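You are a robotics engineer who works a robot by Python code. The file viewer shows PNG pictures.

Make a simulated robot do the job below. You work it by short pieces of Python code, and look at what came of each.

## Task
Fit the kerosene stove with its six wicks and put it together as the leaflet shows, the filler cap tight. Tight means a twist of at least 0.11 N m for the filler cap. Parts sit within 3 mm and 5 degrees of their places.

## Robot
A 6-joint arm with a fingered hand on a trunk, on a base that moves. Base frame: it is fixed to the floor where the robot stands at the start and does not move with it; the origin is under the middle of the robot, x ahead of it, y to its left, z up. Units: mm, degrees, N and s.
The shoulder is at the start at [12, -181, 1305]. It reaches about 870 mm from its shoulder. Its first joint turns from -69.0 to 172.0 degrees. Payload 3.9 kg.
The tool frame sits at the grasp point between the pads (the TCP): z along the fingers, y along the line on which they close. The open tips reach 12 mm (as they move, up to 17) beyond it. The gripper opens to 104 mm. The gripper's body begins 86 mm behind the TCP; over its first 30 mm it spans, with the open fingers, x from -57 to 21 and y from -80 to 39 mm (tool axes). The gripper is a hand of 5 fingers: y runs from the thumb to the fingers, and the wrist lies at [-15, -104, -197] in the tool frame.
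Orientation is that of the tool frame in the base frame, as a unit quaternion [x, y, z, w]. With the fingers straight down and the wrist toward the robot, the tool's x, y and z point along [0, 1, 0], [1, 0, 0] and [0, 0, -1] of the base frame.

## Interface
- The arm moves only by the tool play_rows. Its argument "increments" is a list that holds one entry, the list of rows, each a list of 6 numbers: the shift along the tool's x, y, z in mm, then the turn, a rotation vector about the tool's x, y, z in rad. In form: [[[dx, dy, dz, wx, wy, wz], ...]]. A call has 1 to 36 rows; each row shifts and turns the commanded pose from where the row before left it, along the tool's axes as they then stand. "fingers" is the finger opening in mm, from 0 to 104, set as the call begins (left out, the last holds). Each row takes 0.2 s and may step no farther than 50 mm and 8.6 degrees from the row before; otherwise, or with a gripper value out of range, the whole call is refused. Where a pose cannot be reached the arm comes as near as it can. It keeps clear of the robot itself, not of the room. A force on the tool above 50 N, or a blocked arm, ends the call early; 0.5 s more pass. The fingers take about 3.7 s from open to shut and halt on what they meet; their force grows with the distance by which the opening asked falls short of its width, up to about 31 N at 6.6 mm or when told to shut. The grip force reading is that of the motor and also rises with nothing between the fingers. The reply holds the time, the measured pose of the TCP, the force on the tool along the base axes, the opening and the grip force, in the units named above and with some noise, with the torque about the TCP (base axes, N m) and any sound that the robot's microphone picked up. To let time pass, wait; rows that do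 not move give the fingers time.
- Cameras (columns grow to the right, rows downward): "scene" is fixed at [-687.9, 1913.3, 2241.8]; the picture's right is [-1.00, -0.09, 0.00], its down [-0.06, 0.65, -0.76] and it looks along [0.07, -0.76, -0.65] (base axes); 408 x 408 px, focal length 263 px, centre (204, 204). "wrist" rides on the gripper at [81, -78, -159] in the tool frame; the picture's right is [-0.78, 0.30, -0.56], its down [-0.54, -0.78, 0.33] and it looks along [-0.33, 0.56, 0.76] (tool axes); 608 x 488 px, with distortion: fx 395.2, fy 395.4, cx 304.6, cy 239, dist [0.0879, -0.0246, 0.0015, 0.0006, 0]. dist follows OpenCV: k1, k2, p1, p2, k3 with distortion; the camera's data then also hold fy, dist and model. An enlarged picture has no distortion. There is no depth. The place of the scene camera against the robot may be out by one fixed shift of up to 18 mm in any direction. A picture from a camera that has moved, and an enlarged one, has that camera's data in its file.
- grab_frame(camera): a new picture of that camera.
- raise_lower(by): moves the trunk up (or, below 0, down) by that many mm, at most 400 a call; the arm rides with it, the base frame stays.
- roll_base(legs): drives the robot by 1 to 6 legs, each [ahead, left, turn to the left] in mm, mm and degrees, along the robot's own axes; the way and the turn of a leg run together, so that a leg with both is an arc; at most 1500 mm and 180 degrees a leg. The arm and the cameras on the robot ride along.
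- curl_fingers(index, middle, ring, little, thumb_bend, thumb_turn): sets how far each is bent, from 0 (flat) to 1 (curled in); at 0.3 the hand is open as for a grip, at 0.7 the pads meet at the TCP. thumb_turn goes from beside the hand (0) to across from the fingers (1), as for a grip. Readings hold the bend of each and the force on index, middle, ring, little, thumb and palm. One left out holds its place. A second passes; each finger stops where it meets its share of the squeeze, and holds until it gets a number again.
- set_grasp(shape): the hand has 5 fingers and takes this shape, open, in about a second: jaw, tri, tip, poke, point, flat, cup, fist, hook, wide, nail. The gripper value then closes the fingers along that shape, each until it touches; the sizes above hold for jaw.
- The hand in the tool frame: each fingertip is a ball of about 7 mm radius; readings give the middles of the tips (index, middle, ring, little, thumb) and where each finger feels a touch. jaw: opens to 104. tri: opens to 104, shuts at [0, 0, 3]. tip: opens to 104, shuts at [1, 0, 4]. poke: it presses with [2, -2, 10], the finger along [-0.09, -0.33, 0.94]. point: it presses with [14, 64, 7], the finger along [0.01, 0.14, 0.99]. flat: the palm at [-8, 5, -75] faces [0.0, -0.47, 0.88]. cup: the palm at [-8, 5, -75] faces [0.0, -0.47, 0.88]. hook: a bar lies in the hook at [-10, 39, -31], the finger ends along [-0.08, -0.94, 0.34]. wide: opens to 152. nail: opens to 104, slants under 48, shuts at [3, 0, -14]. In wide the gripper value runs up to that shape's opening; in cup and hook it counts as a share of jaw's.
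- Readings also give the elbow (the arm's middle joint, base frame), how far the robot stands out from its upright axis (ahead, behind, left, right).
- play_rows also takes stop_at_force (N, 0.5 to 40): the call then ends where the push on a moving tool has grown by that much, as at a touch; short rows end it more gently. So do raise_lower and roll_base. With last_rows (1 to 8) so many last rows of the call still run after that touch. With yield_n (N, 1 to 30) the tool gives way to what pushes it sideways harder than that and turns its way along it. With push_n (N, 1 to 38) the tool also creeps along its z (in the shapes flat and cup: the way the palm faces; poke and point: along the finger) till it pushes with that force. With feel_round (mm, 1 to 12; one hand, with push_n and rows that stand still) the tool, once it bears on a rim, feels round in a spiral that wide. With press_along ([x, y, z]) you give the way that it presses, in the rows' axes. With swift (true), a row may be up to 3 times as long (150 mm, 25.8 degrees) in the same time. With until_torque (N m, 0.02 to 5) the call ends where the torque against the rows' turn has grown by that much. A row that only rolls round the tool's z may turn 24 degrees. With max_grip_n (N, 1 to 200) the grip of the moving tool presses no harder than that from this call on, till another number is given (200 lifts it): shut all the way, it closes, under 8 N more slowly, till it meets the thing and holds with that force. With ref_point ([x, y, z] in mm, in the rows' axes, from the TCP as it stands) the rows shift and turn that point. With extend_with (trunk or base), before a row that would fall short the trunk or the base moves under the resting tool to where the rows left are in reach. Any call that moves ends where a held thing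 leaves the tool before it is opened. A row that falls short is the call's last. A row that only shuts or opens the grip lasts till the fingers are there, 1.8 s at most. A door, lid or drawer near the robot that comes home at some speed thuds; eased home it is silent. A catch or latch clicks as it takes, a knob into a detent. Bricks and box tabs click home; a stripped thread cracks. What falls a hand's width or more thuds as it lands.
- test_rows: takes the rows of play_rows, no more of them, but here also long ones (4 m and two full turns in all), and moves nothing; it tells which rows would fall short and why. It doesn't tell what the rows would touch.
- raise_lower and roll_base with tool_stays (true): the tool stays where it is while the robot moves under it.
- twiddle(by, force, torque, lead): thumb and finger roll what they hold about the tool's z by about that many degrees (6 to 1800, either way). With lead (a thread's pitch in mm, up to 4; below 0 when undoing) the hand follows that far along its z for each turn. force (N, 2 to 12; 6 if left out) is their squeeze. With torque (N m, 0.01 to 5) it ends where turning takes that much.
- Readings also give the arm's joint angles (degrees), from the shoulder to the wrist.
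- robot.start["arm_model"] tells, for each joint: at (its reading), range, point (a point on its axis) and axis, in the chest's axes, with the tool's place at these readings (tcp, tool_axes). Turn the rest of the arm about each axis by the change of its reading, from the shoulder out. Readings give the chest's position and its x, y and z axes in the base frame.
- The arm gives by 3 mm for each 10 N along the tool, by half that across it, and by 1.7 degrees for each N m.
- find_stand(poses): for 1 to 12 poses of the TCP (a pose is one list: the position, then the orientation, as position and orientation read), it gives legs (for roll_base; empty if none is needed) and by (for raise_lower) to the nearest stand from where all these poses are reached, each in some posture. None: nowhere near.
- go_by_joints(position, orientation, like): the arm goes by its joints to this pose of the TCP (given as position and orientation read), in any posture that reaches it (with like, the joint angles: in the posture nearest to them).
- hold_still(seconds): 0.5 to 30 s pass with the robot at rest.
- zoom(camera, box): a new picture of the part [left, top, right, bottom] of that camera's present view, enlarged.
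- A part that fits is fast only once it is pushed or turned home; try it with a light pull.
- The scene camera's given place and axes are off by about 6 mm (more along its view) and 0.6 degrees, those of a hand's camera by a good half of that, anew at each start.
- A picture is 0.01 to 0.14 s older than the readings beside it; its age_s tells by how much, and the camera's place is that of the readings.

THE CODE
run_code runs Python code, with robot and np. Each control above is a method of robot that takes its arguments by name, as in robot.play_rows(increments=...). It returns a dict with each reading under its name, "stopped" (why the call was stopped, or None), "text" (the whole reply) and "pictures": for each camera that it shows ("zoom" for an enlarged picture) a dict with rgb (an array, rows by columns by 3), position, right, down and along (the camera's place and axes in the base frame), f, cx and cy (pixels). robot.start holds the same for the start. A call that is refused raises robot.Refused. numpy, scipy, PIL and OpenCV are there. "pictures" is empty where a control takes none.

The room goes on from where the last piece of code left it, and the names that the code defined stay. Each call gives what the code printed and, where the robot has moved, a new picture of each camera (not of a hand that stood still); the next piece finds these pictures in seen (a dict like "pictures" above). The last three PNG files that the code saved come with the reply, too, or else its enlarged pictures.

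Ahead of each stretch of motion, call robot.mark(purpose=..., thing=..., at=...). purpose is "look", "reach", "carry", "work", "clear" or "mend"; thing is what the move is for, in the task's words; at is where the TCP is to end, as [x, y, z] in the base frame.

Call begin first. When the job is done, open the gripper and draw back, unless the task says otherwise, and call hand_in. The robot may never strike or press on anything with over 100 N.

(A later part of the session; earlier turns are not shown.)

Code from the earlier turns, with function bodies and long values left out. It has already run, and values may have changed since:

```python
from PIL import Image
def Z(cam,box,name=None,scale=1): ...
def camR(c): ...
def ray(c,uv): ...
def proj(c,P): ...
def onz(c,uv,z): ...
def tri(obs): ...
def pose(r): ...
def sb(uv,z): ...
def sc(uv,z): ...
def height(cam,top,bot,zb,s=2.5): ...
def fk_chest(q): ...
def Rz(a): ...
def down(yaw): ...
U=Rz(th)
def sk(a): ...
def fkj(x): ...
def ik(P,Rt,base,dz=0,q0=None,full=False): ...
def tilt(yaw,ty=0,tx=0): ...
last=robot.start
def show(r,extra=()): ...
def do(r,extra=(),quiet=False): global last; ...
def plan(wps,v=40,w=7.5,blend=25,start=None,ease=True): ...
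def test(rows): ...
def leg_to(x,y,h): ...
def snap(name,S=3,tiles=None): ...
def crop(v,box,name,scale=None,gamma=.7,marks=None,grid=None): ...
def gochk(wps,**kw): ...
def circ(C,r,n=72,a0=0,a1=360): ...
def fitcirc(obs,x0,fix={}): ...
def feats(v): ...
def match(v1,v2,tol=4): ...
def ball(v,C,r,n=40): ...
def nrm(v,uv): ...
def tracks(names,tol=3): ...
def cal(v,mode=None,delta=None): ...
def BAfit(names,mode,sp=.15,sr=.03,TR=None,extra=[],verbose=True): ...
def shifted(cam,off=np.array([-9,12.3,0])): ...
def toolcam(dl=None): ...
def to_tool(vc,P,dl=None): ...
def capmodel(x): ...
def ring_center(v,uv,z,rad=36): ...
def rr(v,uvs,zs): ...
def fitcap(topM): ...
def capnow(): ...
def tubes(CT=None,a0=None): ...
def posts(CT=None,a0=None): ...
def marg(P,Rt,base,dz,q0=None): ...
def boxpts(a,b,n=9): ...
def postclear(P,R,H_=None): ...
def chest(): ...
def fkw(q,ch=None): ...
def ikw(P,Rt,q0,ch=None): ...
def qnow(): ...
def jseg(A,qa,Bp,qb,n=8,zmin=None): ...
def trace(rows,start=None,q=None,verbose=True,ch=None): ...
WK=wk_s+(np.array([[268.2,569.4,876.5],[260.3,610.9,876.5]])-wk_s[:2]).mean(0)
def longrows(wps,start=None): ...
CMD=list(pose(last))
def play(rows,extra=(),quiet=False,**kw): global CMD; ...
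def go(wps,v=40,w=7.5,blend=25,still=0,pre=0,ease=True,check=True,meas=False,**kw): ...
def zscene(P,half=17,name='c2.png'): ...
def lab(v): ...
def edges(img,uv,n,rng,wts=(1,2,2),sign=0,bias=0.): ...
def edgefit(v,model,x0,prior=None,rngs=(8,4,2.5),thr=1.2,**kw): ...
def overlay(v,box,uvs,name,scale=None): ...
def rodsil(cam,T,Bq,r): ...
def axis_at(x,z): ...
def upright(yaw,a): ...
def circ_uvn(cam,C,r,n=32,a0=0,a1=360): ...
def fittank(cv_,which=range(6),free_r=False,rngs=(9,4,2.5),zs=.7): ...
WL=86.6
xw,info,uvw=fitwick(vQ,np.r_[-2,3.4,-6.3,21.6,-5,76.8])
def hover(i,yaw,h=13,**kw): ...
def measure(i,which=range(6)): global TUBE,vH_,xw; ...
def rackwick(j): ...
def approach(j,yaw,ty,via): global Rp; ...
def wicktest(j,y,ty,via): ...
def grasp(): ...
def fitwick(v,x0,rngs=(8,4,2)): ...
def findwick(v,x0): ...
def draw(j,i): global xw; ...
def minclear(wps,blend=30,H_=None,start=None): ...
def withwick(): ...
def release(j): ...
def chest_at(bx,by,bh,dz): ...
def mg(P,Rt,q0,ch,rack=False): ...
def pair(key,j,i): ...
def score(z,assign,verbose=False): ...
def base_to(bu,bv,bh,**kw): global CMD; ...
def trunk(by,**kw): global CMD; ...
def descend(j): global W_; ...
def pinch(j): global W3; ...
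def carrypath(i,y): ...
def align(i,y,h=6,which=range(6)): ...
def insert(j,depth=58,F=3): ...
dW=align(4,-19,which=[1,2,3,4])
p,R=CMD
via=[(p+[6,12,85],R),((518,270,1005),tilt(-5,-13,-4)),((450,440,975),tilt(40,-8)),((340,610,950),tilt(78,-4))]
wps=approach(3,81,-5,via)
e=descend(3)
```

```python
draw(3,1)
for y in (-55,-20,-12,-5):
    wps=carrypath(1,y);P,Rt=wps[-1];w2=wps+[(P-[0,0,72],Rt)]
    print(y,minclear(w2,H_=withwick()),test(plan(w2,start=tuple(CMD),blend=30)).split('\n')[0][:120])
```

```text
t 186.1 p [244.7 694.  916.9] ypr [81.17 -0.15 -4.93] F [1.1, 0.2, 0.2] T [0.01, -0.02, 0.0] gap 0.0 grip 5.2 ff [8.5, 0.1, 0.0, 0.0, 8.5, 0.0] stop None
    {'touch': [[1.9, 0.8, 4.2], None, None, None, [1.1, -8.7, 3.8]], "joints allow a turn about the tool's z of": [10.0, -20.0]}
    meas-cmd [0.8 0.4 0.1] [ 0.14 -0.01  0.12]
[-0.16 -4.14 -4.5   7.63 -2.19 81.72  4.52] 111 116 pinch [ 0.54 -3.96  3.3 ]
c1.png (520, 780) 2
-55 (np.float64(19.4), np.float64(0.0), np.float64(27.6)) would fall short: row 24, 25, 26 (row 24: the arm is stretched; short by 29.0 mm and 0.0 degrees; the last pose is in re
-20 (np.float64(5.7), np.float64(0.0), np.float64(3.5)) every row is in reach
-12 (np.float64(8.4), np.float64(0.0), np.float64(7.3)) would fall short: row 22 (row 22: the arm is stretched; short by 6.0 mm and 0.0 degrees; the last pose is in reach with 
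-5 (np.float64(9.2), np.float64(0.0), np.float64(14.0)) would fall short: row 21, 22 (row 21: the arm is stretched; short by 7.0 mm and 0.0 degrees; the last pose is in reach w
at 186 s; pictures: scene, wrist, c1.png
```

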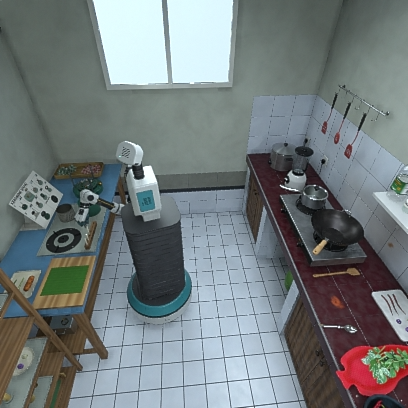

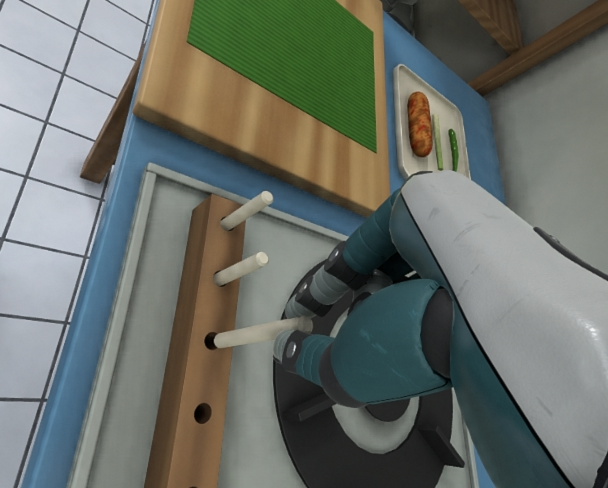

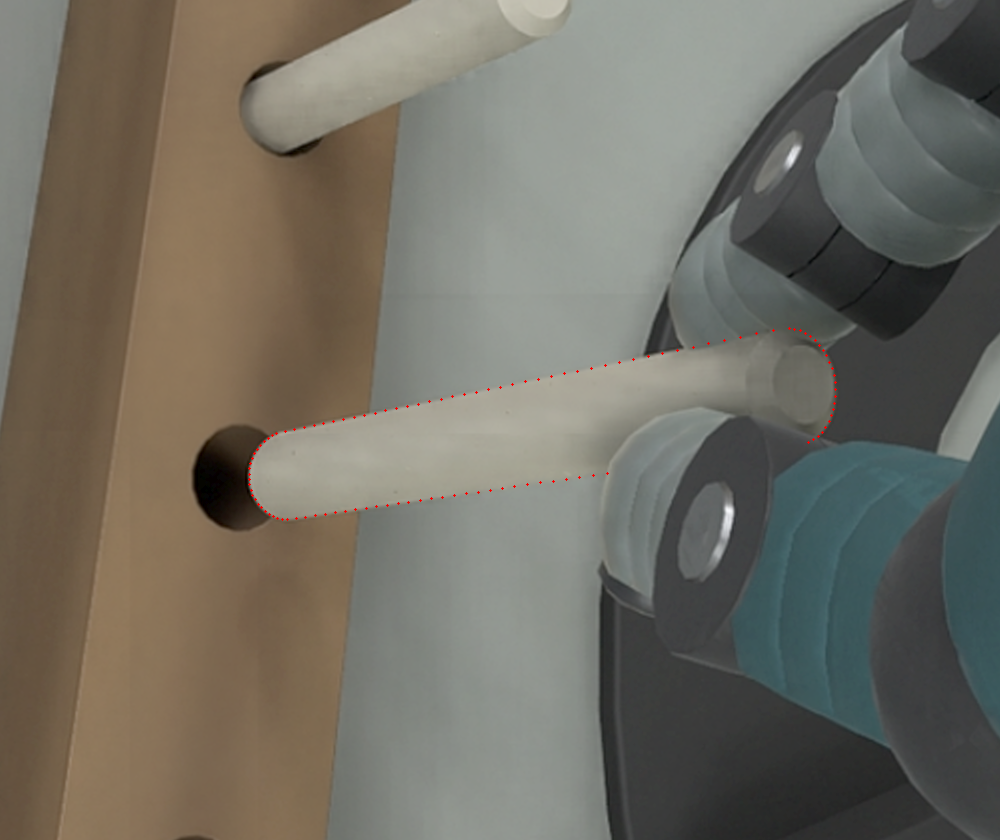

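```python
for i,ys in ((3,(-20,-10,0,10,20)),(2,(-30,-20,25))):
  for y in ys:
    wps=carrypath(i,y);P,Rt=wps[-1];wps[-2]=(P+[22,25,30],Rt);w2=wps+[(P-[0,0,72],Rt)]
    print(i,y,minclear(w2,H_=withwick()),test(plan(w2,start=tuple(CMD),blend=30)).split('\n')[0][:120])
```

```text
3 -20 (np.float64(13.0), np.float64(0.47), np.float64(0.1)) every row is in reach
3 -10 (np.float64(15.4), np.float64(0.39), np.float64(0.0)) every row is in reach
3 0 (np.float64(20.0), np.float64(0.37), np.float64(0.0)) every row is in reach
3 10 (np.float64(25.3), np.float64(0.41), np.float64(0.0)) every row is in reach
3 20 (np.float64(28.8), np.float64(0.42), np.float64(0.0)) every row is in reach
2 -30 (np.float64(15.9), np.float64(0.81), np.float64(0.1)) every row is in reach
2 -20 (np.float64(14.3), np.float64(0.75), np.float64(0.1)) every row is in reach
2 25 (np.float64(15.5), np.float64(0.26), np.float64(0.1)) every row is in reach
at 186 s; pictures: scene, wrist
```

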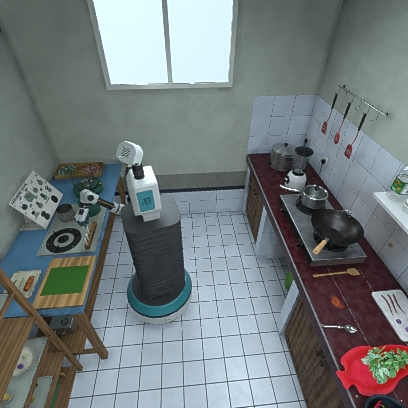

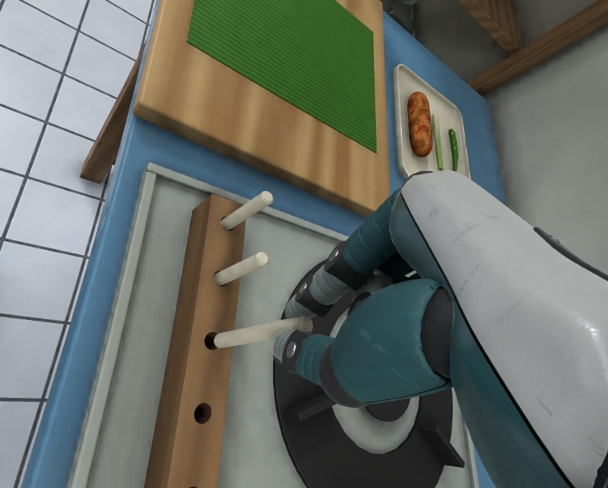

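```python
CT=np.array([500.1,137.2,862.3]);TA0=-10.12
robot.mark(purpose='carry',thing='wick 4',at=[float(x) for x in tubes()[3]+[0,0,20]])
wps=carrypath(3,-15);P,Rt=hover(3,-15,h=10);wps[-2:]=[(P+[22,25,33],Rt),(P,Rt)]
go(wps,blend=30)
dW=measure(3,[1,2,3])
if np.hypot(*dW[:2])>2.5: dW=align(3,-15,which=[1,2,3])
Image.open('c1.png').save('c0.png')
if np.hypot(*dW[:2])<2.5: insert(3,60)
```

```text
t 191.1 p [462.2 141.2 957.2] ypr [-15.1    1.29  -5.08] F [-0.8, 0.2, -0.5] T [0.01, 0.0, 0.01] gap 0.0 grip 4.8 ff [8.1, 0.1, 0.0, 0.0, 8.2, 0.1] stop None
    {'touch': [[2.4, 0.3, 3.2], None, None, None, [1.0, -7.8, 4.2]], "joints allow a turn about the tool's z of": [80.0, -40.0]}
    meas-cmd [ 3.2  -2.74  2.9 ] [ 0.09 -0.02 -0.05]
tank [500.89 137.26 862.91 -10.02   7.73  45.69] 91 91 0.05
wick [ 0.61 -4.55 -5.86  8.14 -3.14 80.4   4.53] 105 114 0.24
tube-bottom [ -1.74   1.75 -13.58] lean [ -0.37   0.01 -57.29]
c1.png (425, 780) 2.017
post clearance 15.664341759783728
t 195.5 p [457.4 142.  884.3] ypr [-15.19   1.29  -5.08] F [0.9, 0.7, -0.7] T [0.03, -0.06, 0.0] gap 0.0 grip 4.9 ff [7.7, 0.0, 0.0, 0.0, 7.5, 0.0] stop None
    {'touch': [[2.3, 1.1, 5.4], None, None, None, [1.1, -8.8, 3.7]], "joints allow a turn about the tool's z of": [70.0, -30.0]}
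    meas-cmd [-2.67 -0.96  0.67] [-0.   -0.   -0.09]
depth 59.32451401963033
c1.png origin (500, 720) scale 1.8
at 195 s; pictures: scene, wrist, c0.png, c1.png
```

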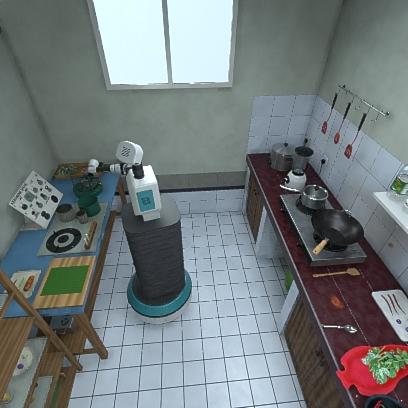

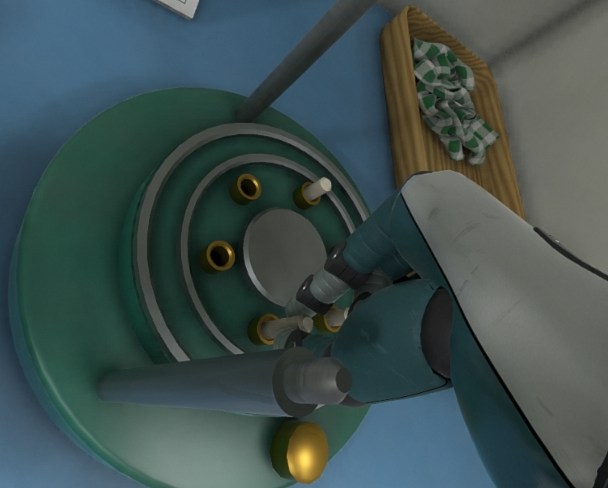

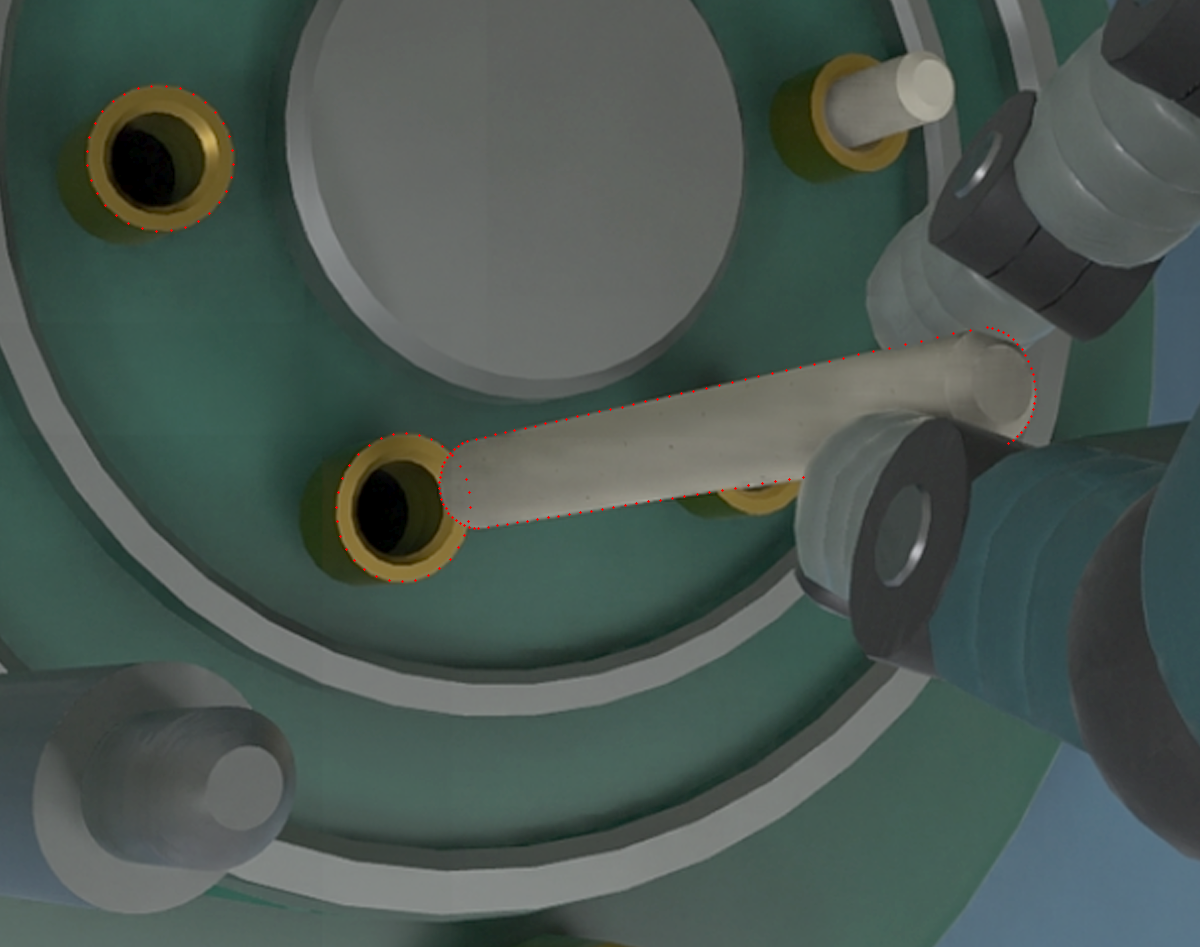

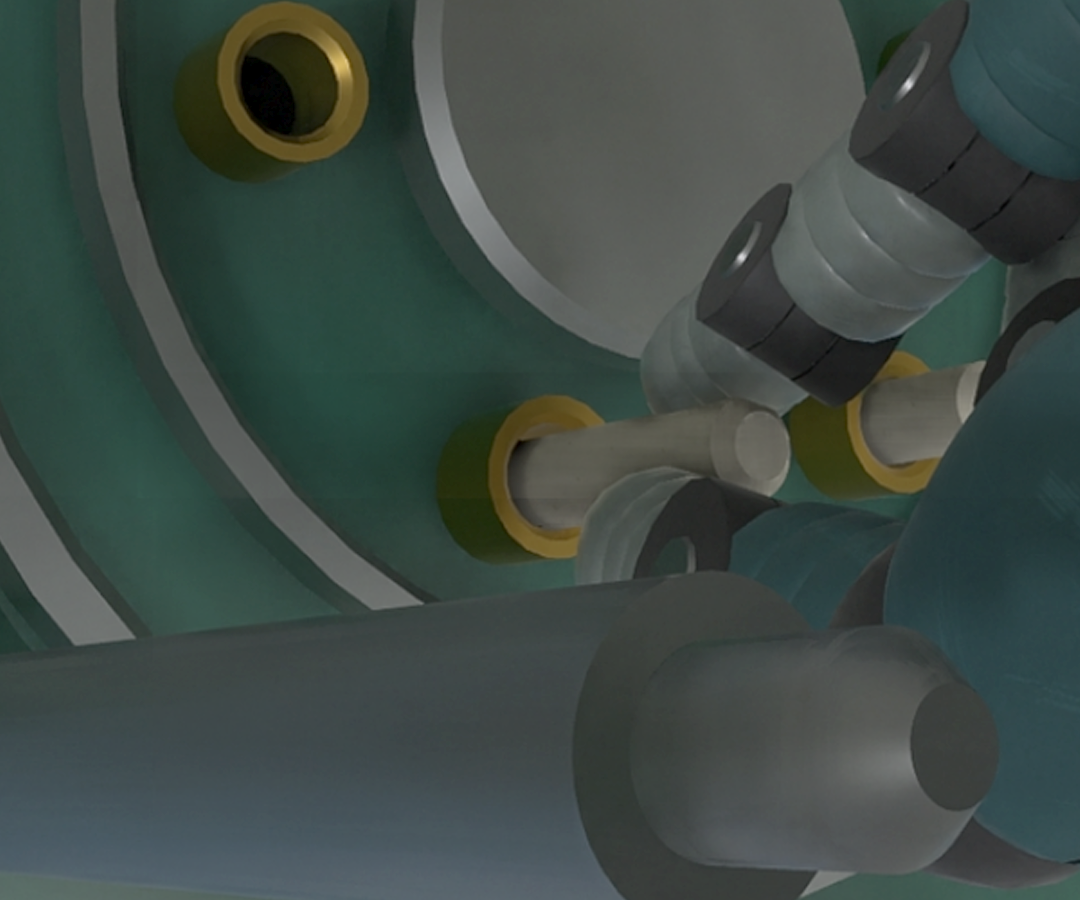

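```python
release(3)
p,R=CMD
via=[(p+[12,8,100],R),((520,265,1010),tilt(-5,-5,0)),((450,450,975),tilt(42,-4)),((335,650,945),tilt(82,-3))]
print(minclear(via))
print({(t,y):wicktest(4,y,t,via) for y in (78,84,90,96) for t in (4,0,-5)})
print({(t,y):wicktest(5,y,t,via) for y in (78,90,100) for t in (8,0,-5)})
```

```text
t 196.8 p [457.5 141.8 885.5] ypr [-15.1    1.29  -5.08] F [0.3, 0.3, -0.5] T [-0.03, -0.03, 0.0] gap 22.7 grip 0.0 ff [0.0, 0.0, 0.0, 0.0, 0.0, 0.1] stop None
    {'mean force': [-0.03, 0.33, 0.08], "joints allow a turn about the tool's z of": [70.0, -30.0]}
    meas-cmd [-1.77 -0.87  1.67] [0.   0.   0.03]
c1.png origin (650, 780) scale 2
(np.float64(16.1), np.float64(0.42), np.float64(0.0))
{(4, 78): 'ok', (0, 78): 'body', (-5, 78): 'body', (4, 84): 'ok', (0, 84): 'ok', (-5, 84): 'body', (4, 90): 'ok', (0, 90): 'ok', (-5, 90): 'body', (4, 96): 'joint', (0, 96): 'joint', (-5, 96): 'ok'}
{(8, 78): 'body', (0, 78): 'body', (-5, 78): 'body', (8, 90): 'joint', (0, 90): 'body', (-5, 90): 'body', (8, 100): 'joint', (0, 100): 'joint', (-5, 100): 'body'}
at 197 s; pictures: scene, wrist, c1.png
```

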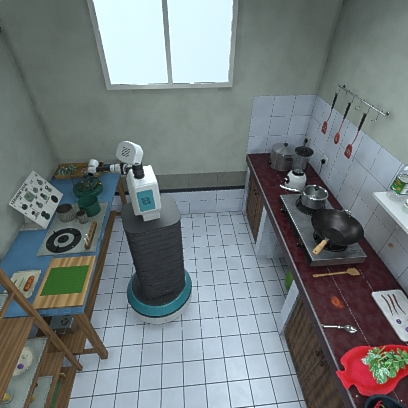

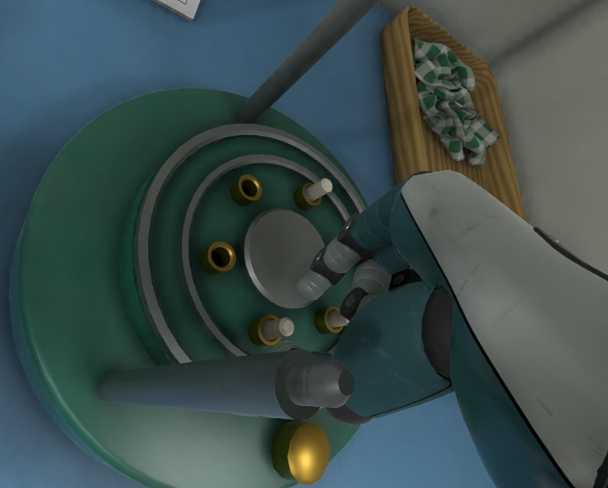

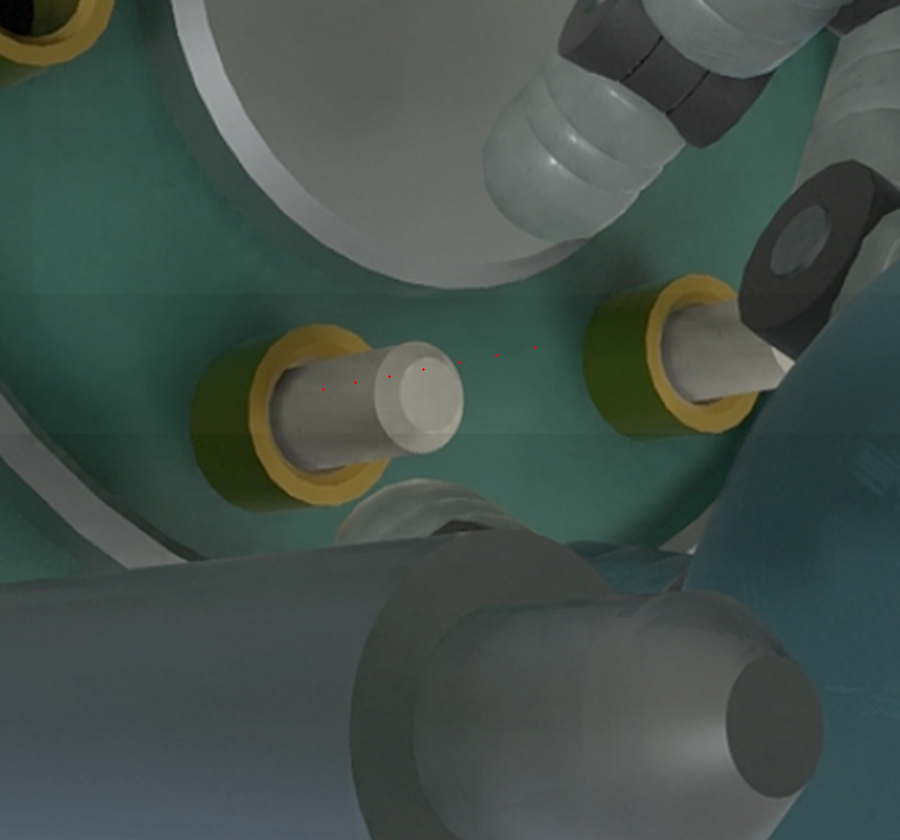

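```python
GP=np.array([0.2,0.,3.3])
wps=approach(4,86,1,via);wps[-2]=(wps[-2][0]-[0,0,10],wps[-2][1])
go(wps,blend=25)
W_=rackwick(4)
e=descend(4)
if abs(e[0])<1.4 and abs(e[1])<3 and abs(e[2])<3.2: pinch(4)
```

```text
t 202.6 p [235.2 736.8 893.4] ypr [86.1   0.03  0.8 ] F [0.2, 0.4, 0.5] T [0.04, 0.0, 0.01] gap 22.5 grip 0.0 ff [0.0, 0.1, 0.1, 0.0, 0.0, 0.0] stop None
    {"joints allow a turn about the tool's z of": [10.0, -10.0]}
    meas-cmd [-1.42  1.09 -1.7 ] [-0.04 -0.2   0.1 ]
rack wick [235.57 734.16 234.78 733.7  875.9 ] 74 74 0.21
c1.png (550, 760) 2
t 203.8 p [236.4 734.1 871.3] ypr [86.1   0.03  0.8 ] F [0.7, -0.5, 0.1] T [-0.01, 0.01, 0.02] gap 22.5 grip 0.1 ff [0.0, 0.1, 0.0, 0.0, 0.0, 0.1] stop None
    {"joints allow a turn about the tool's z of": [0.0, -20.0]}
    meas-cmd [ 0.57 -0.04 -0.9 ] [-0.04 -0.2   0.1 ]
rack wick [236.67 734.11 235.84 733.54 875.95] 74 74 0.1
c1.png (550, 760) 2
left over (tool) [-0.51  0.03 -0.96]
t 205.4 p [236.3 734.3 871.5] ypr [86.1  -0.09  0.81] F [-0.5, -0.6, 0.1] T [0.03, 0.02, 0.01] gap 3.3 grip 4.7 ff [5.2, 0.0, 0.1, 0.1, 5.2, 0.0] stop None
    fingertips [[1.1, 7.2, 4.8], [-7.5, -2.3, -53.2], [-24.1, -7.8, -60.8], [-36.2, -7.6, -67.4], [-0.2, -12.6, 3.0]]
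    {'mean force': [0.2, 0.06, 0.17], 'touch': [[1.6, 3.9, 3.7], None, None, None, [-0.1, -6.2, 2.6]], "joints allow a turn about the tool's z of": [0.0, -20.0]}
    meas-cmd [ 0.3   0.17 -0.43] [ 0.09 -0.14  0.07]
rack wick [236.87 733.85 235.87 733.23 875.86] 62 71 0.2
c1.png (550, 760) 2
wick in tool [-0.64 -0.42  3.13]
at 205 s; pictures: scene, wrist, c1.png
```

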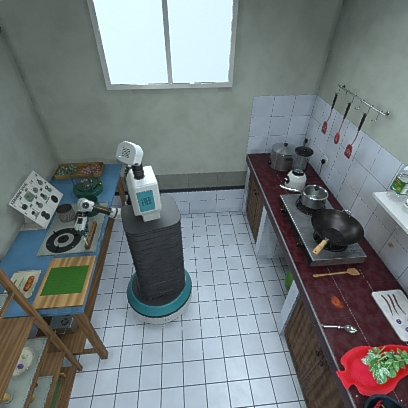

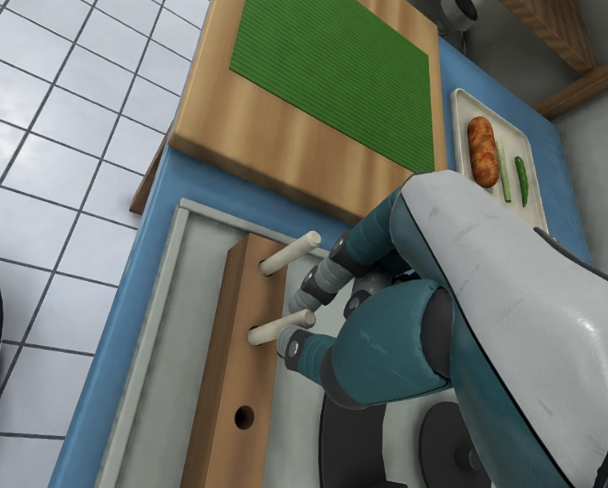

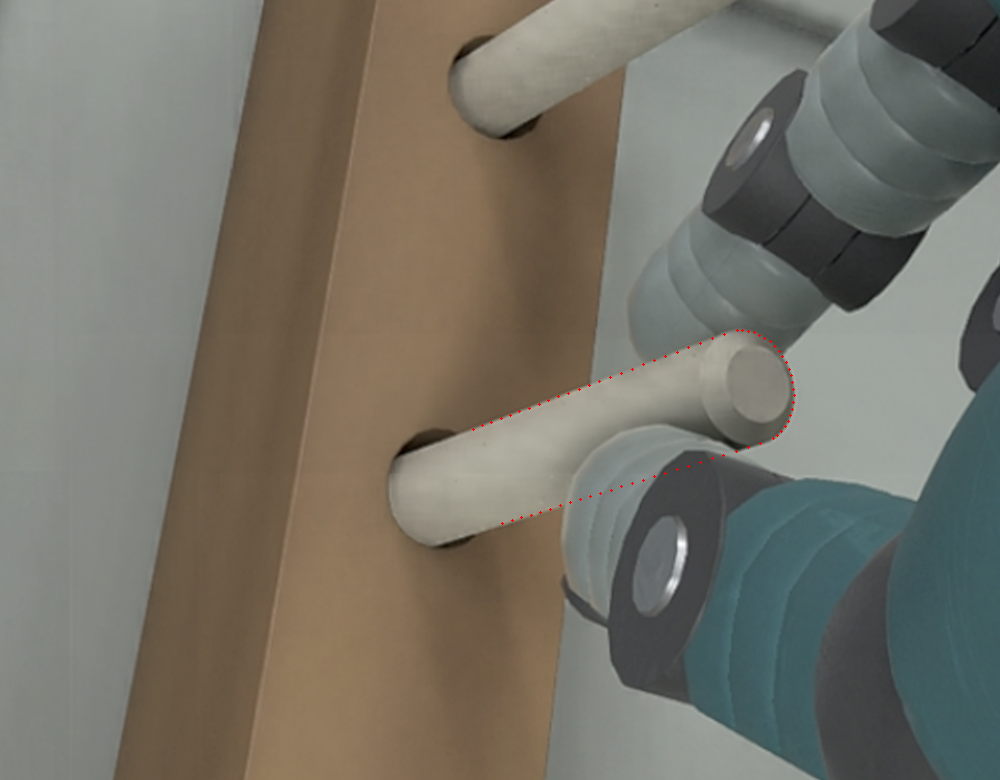

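```python
draw(4,2)
for i,ys in ((1,(-20,-12,-5)),(2,(-30,-20,-12,15,25))):
  for y in ys:
    wps=carrypath(i,y);P,Rt=wps[-1];w2=wps+[(P-[0,0,68],Rt)]
    print(i,y,minclear(w2,H_=withwick()),test(plan(w2,start=tuple(CMD),blend=30)).split('\n')[0][:120])
```

```text
t 206.8 p [236.4 734.2 915.9] ypr [85.99  0.04  1.15] F [-0.3, 0.4, 0.2] T [0.0, 0.0, -0.01] gap 3.7 grip 5.1 ff [5.5, 0.0, 0.0, 0.0, 5.3, 0.0] stop None
    {'touch': [[0.6, 2.9, 3.5], None, None, None, [0.1, -6.0, 2.9]], "joints allow a turn about the tool's z of": [10.0, -10.0]}
    meas-cmd [ 0.1 -0.1  0.4] [-0.02  0.21 -0.04]
[ 0.11 -1.02 -5.56 -0.03 -2.93 81.01  4.53] 114 115 pinch [ 0.1  -1.22  3.3 ]
c1.png (520, 780) 2
1 -20 (np.float64(11.5), np.float64(0.39), np.float64(0.0)) every row is in reach
1 -12 (np.float64(14.2), np.float64(0.18), np.float64(0.1)) every row is in reach
1 -5 (np.float64(15.7), np.float64(0.0), np.float64(5.9)) would fall short: row 22 (row 22: the arm is stretched; short by 5.0 mm and 0.0 degrees; the last pose is in reach with 
2 -30 (np.float64(16.2), np.float64(0.71), np.float64(0.1)) every row is in reach
2 -20 (np.float64(16.4), np.float64(0.62), np.float64(0.1)) every row is in reach
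2 -12 (np.float64(15.9), np.float64(0.57), np.float64(0.1)) every row is in reach
2 15 (np.float64(14.6), np.float64(0.42), np.float64(0.0)) every row is in reach
2 25 (np.float64(19.4), np.float64(0.0), np.float64(7.5)) would fall short: row 21 (row 21: the arm is stretched; short by 5.0 mm and 0.0 degrees; the last pose is in reach with
at 207 s; pictures: scene, wrist, c1.png
```

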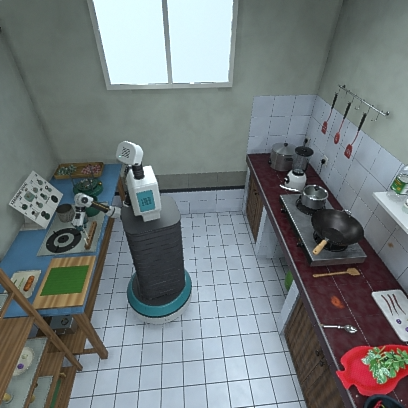

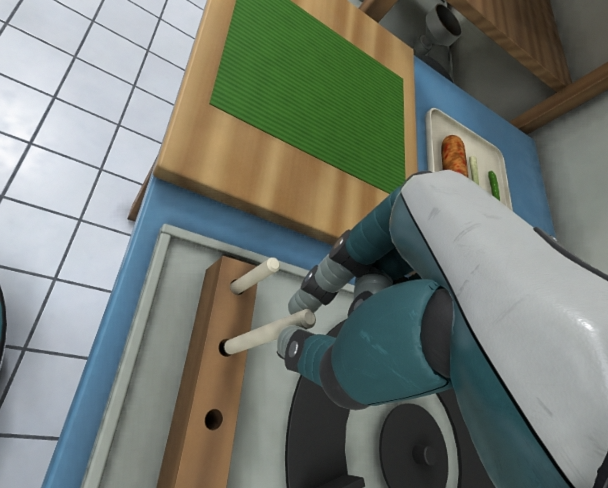

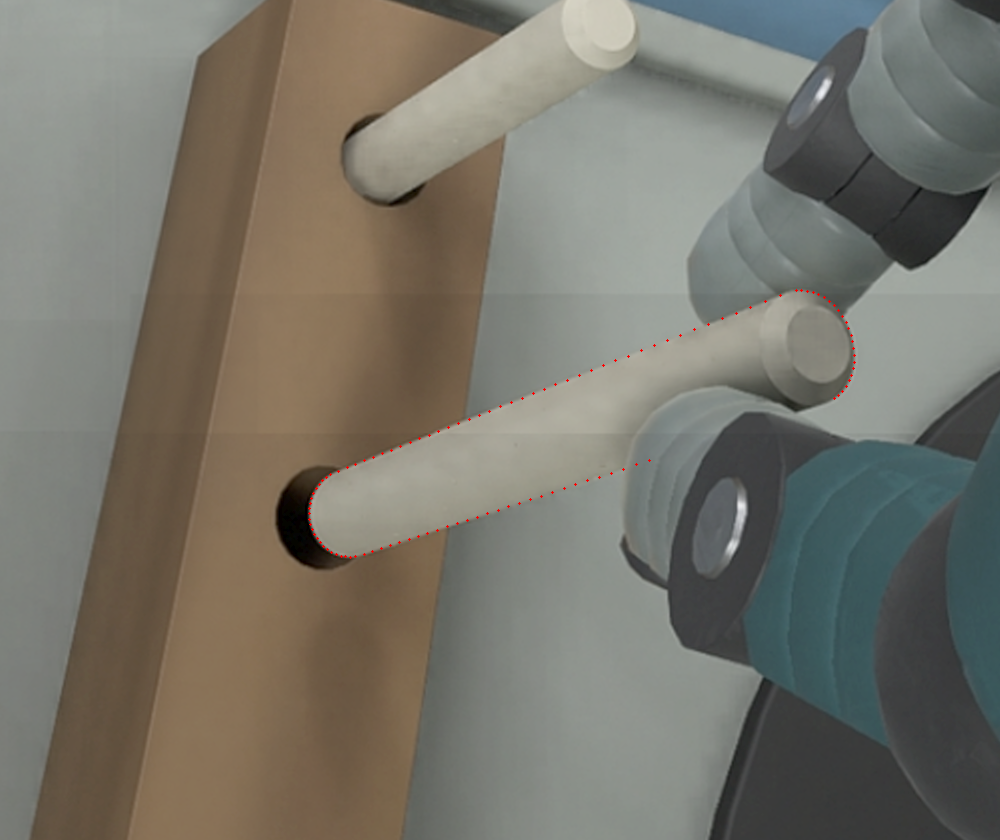

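```python
robot.mark(purpose='carry',thing='wick 5',at=[float(x) for x in tubes()[1]+[0,0,22]])
wps=carrypath(1,-19);P,Rt=hover(1,-19,h=10);wps[-2:]=[(P+[-2,20,35],Rt),(P,Rt)]
go(wps,blend=30)
dW=measure(1,[1,2])
if np.hypot(*dW[:2])>2.5: dW=align(1,-19,which=[1,2])
Image.open('c1.png').save('c0.png')
```

```text
t 212.3 p [529.8 171.6 954.4] ypr [-19.13  -1.3    0.06] F [-0.5, -0.3, 0.4] T [0.02, -0.01, 0.0] gap 2.8 grip 5.7 ff [4.8, 0.0, 0.0, 0.0, 4.8, 0.1] stop None
    {'touch': [[1.2, 3.7, 3.5], None, None, None, [-0.2, -4.9, 2.7]], "joints allow a turn about the tool's z of": [50.0, -20.0]}
    meas-cmd [-0.76 -0.04  1.04] [-0.05 -0.02 -0.12]
tank [500.61 136.85 862.08 -10.17   7.73  45.63] 56 57 0.04
wick [ 0.59 -0.27 -5.64 -0.32 -5.39 80.79  4.53] 109 114 0.06
tube-bottom [  3.69  -0.8  -11.42] lean [ -2.15   0.17 -57.26]
c1.png (474, 780) 2.128
t 213.0 p [529.9 172.1 950.5] ypr [-19.08  -3.42   0.66] F [0.8, 0.6, 0.1] T [0.0, -0.03, 0.0] gap 2.8 grip 5.1 ff [4.8, 0.0, 0.0, 0.1, 4.7, 0.0] stop None
    {'touch': [[1.0, 2.9, 3.6], None, None, None, [0.3, -6.0, 3.2]], "joints allow a turn about the tool's z of": [50.0, -30.0]}
    meas-cmd [-0.56  1.06  1.45] [ 0.04 -0.05 -0.06]
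tank [501.25 137.67 862.29 -10.11   7.73  45.65] 57 58 0.13
wick [ 0.72 -0.38 -5.87 -0.26 -5.49 80.6   4.53] 111 114 0.03
tube-bottom [ 1.17 -0.37 -7.43] lean [  0.05  -0.   -57.31]
c1.png (478, 780) 2.128
at 213 s; pictures: scene, wrist, c1.png, c0.png
```

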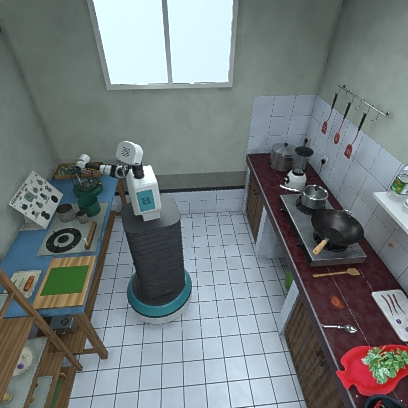

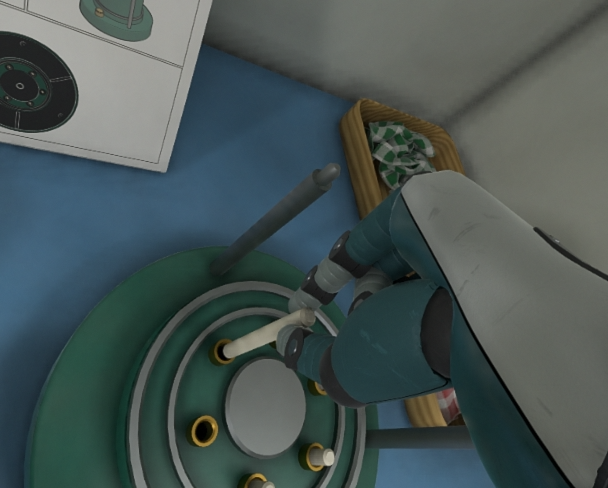

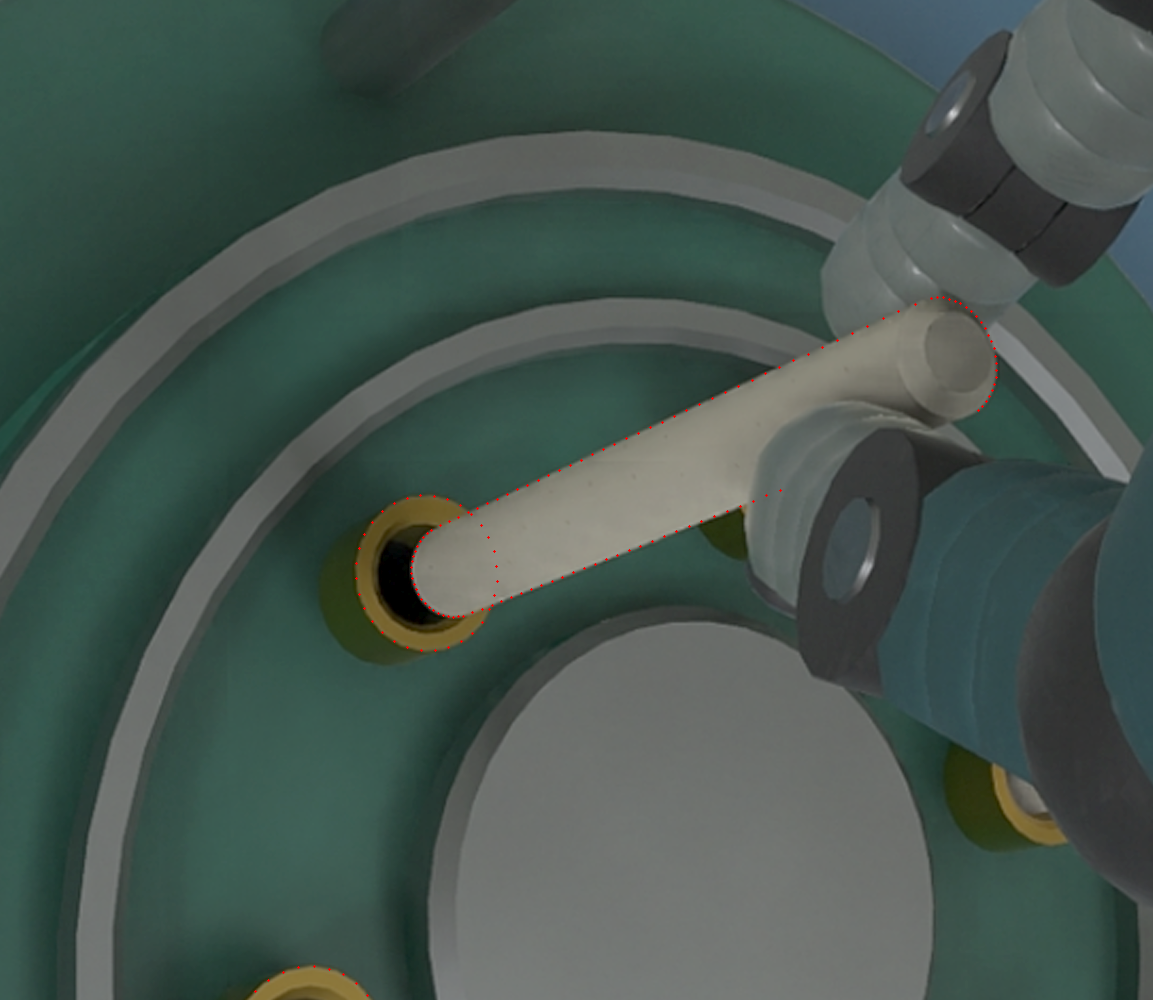

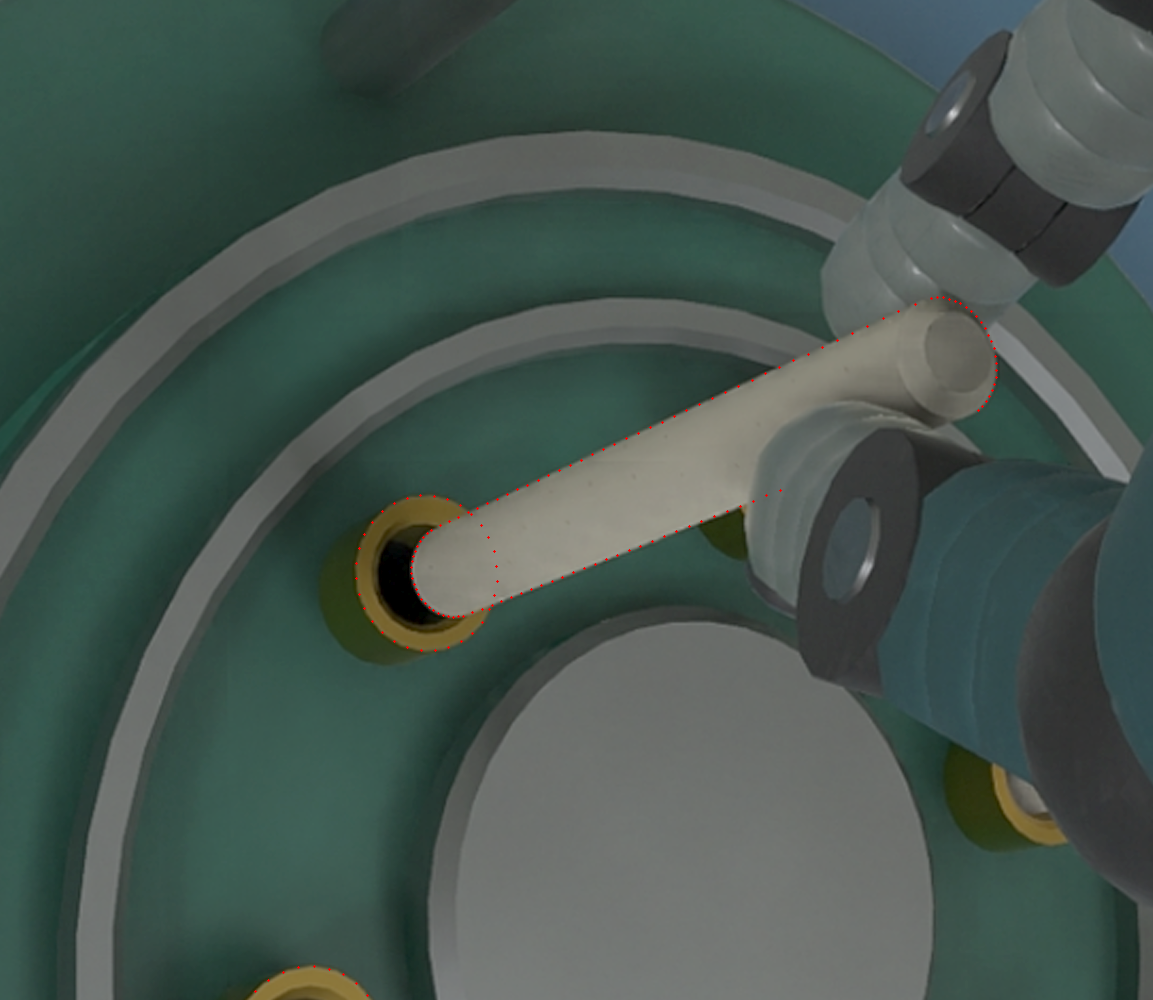

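```python
insert(4,58)
print(U.T@np.r_[last['robot x, y, heading'][:2],0])
for z in ([-100,720,26,-40],[-90,730,26,-40],[-100,715,27,-40],[-110,715,26,-40],[-90,715,28,-40],[-82,681,24.5,-40]):
    score(z,[(5,2,0,(-25,-15))],True)
score([-82,681,24.5,-40],[(4,1,0,(-19,))],True)
```

```text
post clearance 12.543445417672718
t 217.3 p [531.1 171.2 884.6] ypr [-18.97  -3.32   0.31] F [0.5, 0.0, -1.0] T [0.0, -0.01, -0.03] gap 2.4 grip 4.9 ff [5.3, 0.0, 0.1, 0.0, 5.3, 0.1] stop None
    {'touch': [[0.9, 2.7, 4.1], None, None, None, [0.7, -6.3, 3.4]], "joints allow a turn about the tool's z of": [40.0, -10.0]}
    meas-cmd [-0.02 -0.53 -0.46] [-0.3   0.22  0.08]
depth 58.4730838460988
c1.png origin (500, 720) scale 1.8
[-81.6  680.84   0.  ]
[-100  720   26  -40] [(11.3, -25.0, -1.3, 94.0)]
[-90 730  26 -40] [(6.8, -25.0, 0.4, 94.0)]
[-100  715   27  -40] [(6.2, -25.0, -0.8, 94.0)]
[-110  715   26  -40] [(14.6, -25.0, -1.6, 94.0)]
[-90 715  28 -40] [(-4.2, -25.0, 0.1, 94.0)]
[-82. 681.  24. -40.] [(4.6, -25.0, -14.2, 94.0)]
[-82. 681.  24. -40.] [(12.2, -19.0, -4.5, 94.0)]
at 217 s; pictures: scene, wrist, c1.png
```

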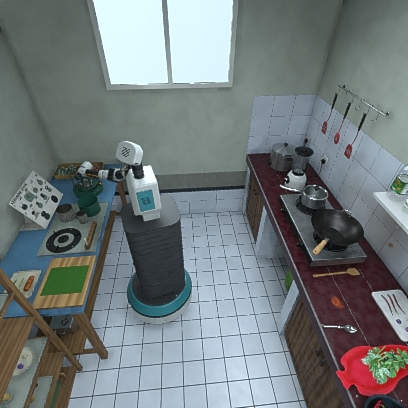

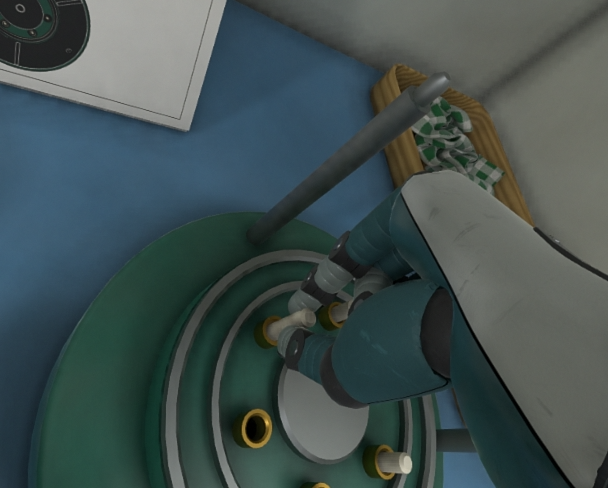

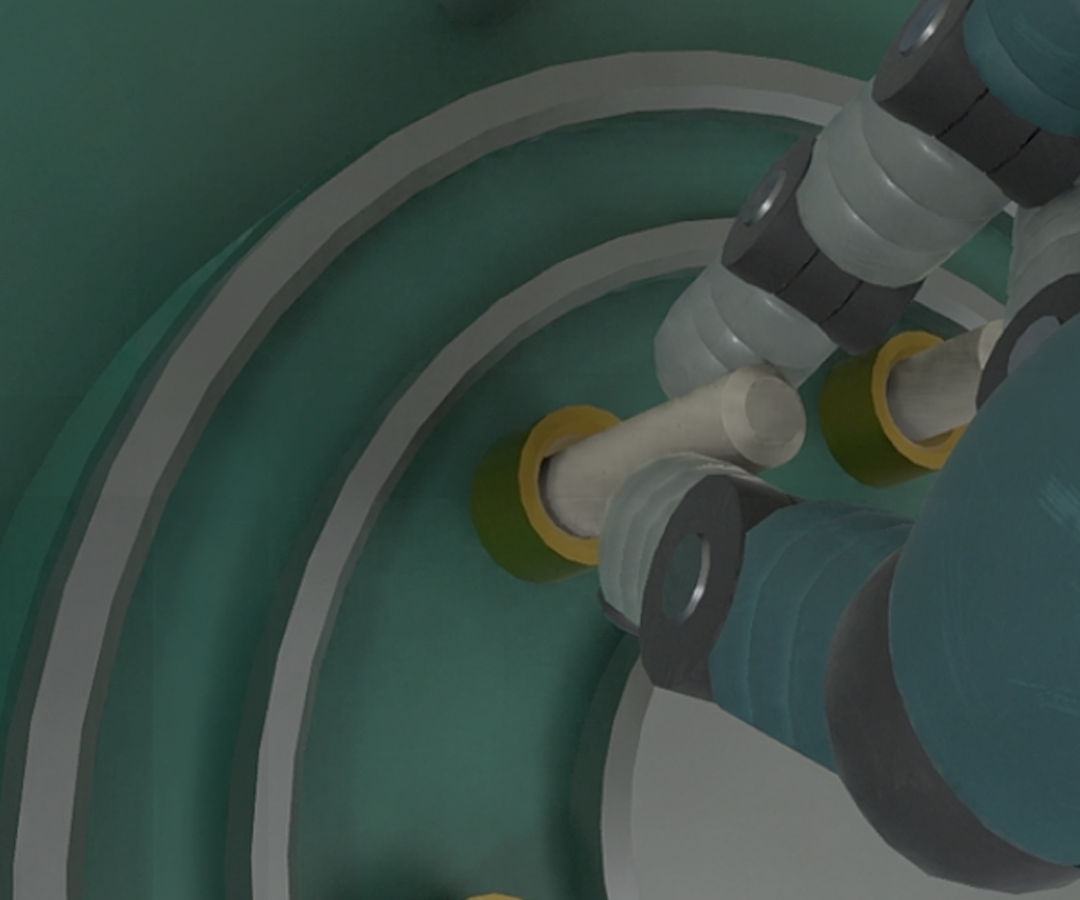

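```python
release(4)
p,R=CMD
via=[(p+[-4,4,100],R),((510,290,1005),tilt(8,0)),((440,440,975),tilt(48,0))];print(minclear(via))
go(via,blend=30)
robot.mark(purpose='reach',thing='wick 6',at=[float(x) for x in WK[5]-[0,0,5]])
base_to(-92,712,29)
vS=snap('S')
print({(t,y):wicktest(5,y,t,[]) for y in (78,84,90,96) for t in (4,0,-5)})
```

```text
t 218.7 p [531.1 171.  884.8] ypr [-19.23  -3.29   0.48] F [0.4, 0.7, 0.0] T [-0.03, -0.03, 0.0] gap 24.7 grip 0.1 ff [0.1, 0.0, 0.0, 0.0, 0.1, 0.0] stop None
    {'mean force': [0.13, 0.07, -0.12], "joints allow a turn about the tool's z of": [40.0, -10.0]}
    meas-cmd [-0.01 -0.57 -0.12] [-0.04  0.12 -0.19]
c1.png origin (650, 780) scale 2
(np.float64(12.6), np.float64(0.6), np.float64(0.1))
t 222.7 p [439.2 440.1 974.5] ypr [47.91 -0.17  0.19] F [-0.3, -0.1, -0.1] T [0.04, 0.0, 0.01] gap 24.7 grip 0.1 ff [0.0, 0.0, 0.0, 0.1, 0.1, 0.0] stop None
    {"joints allow a turn about the tool's z of": [120.0, -50.0]}
    meas-cmd [-0.8  0.1 -0.5] [ 0.26  0.02 -0.09]
t 224.2 p [437.2 519.4 975.7] ypr [52.44  0.07  0.22] F [-0.7, -0.8, 0.5] T [0.0, 0.0, 0.02] gap 24.7 grip 0.0 ff [0.0, 0.0, 0.0, 0.1, 0.0, 0.1] stop None
    robot x, y, heading [-209.1, 690.3, 29.3]
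[-209.45  686.69    0.  ]
{(4, 78): 'ok', (0, 78): 'ok', (-5, 78): 'body', (4, 84): 'ok', (0, 84): 'ok', (-5, 84): 'body', (4, 90): 'ok', (0, 90): 'ok', (-5, 90): 'ok', (4, 96): 'ok', (0, 96): 'ok', (-5, 96): 'ok'}
at 224 s; pictures: scene, wrist, c1.png
```

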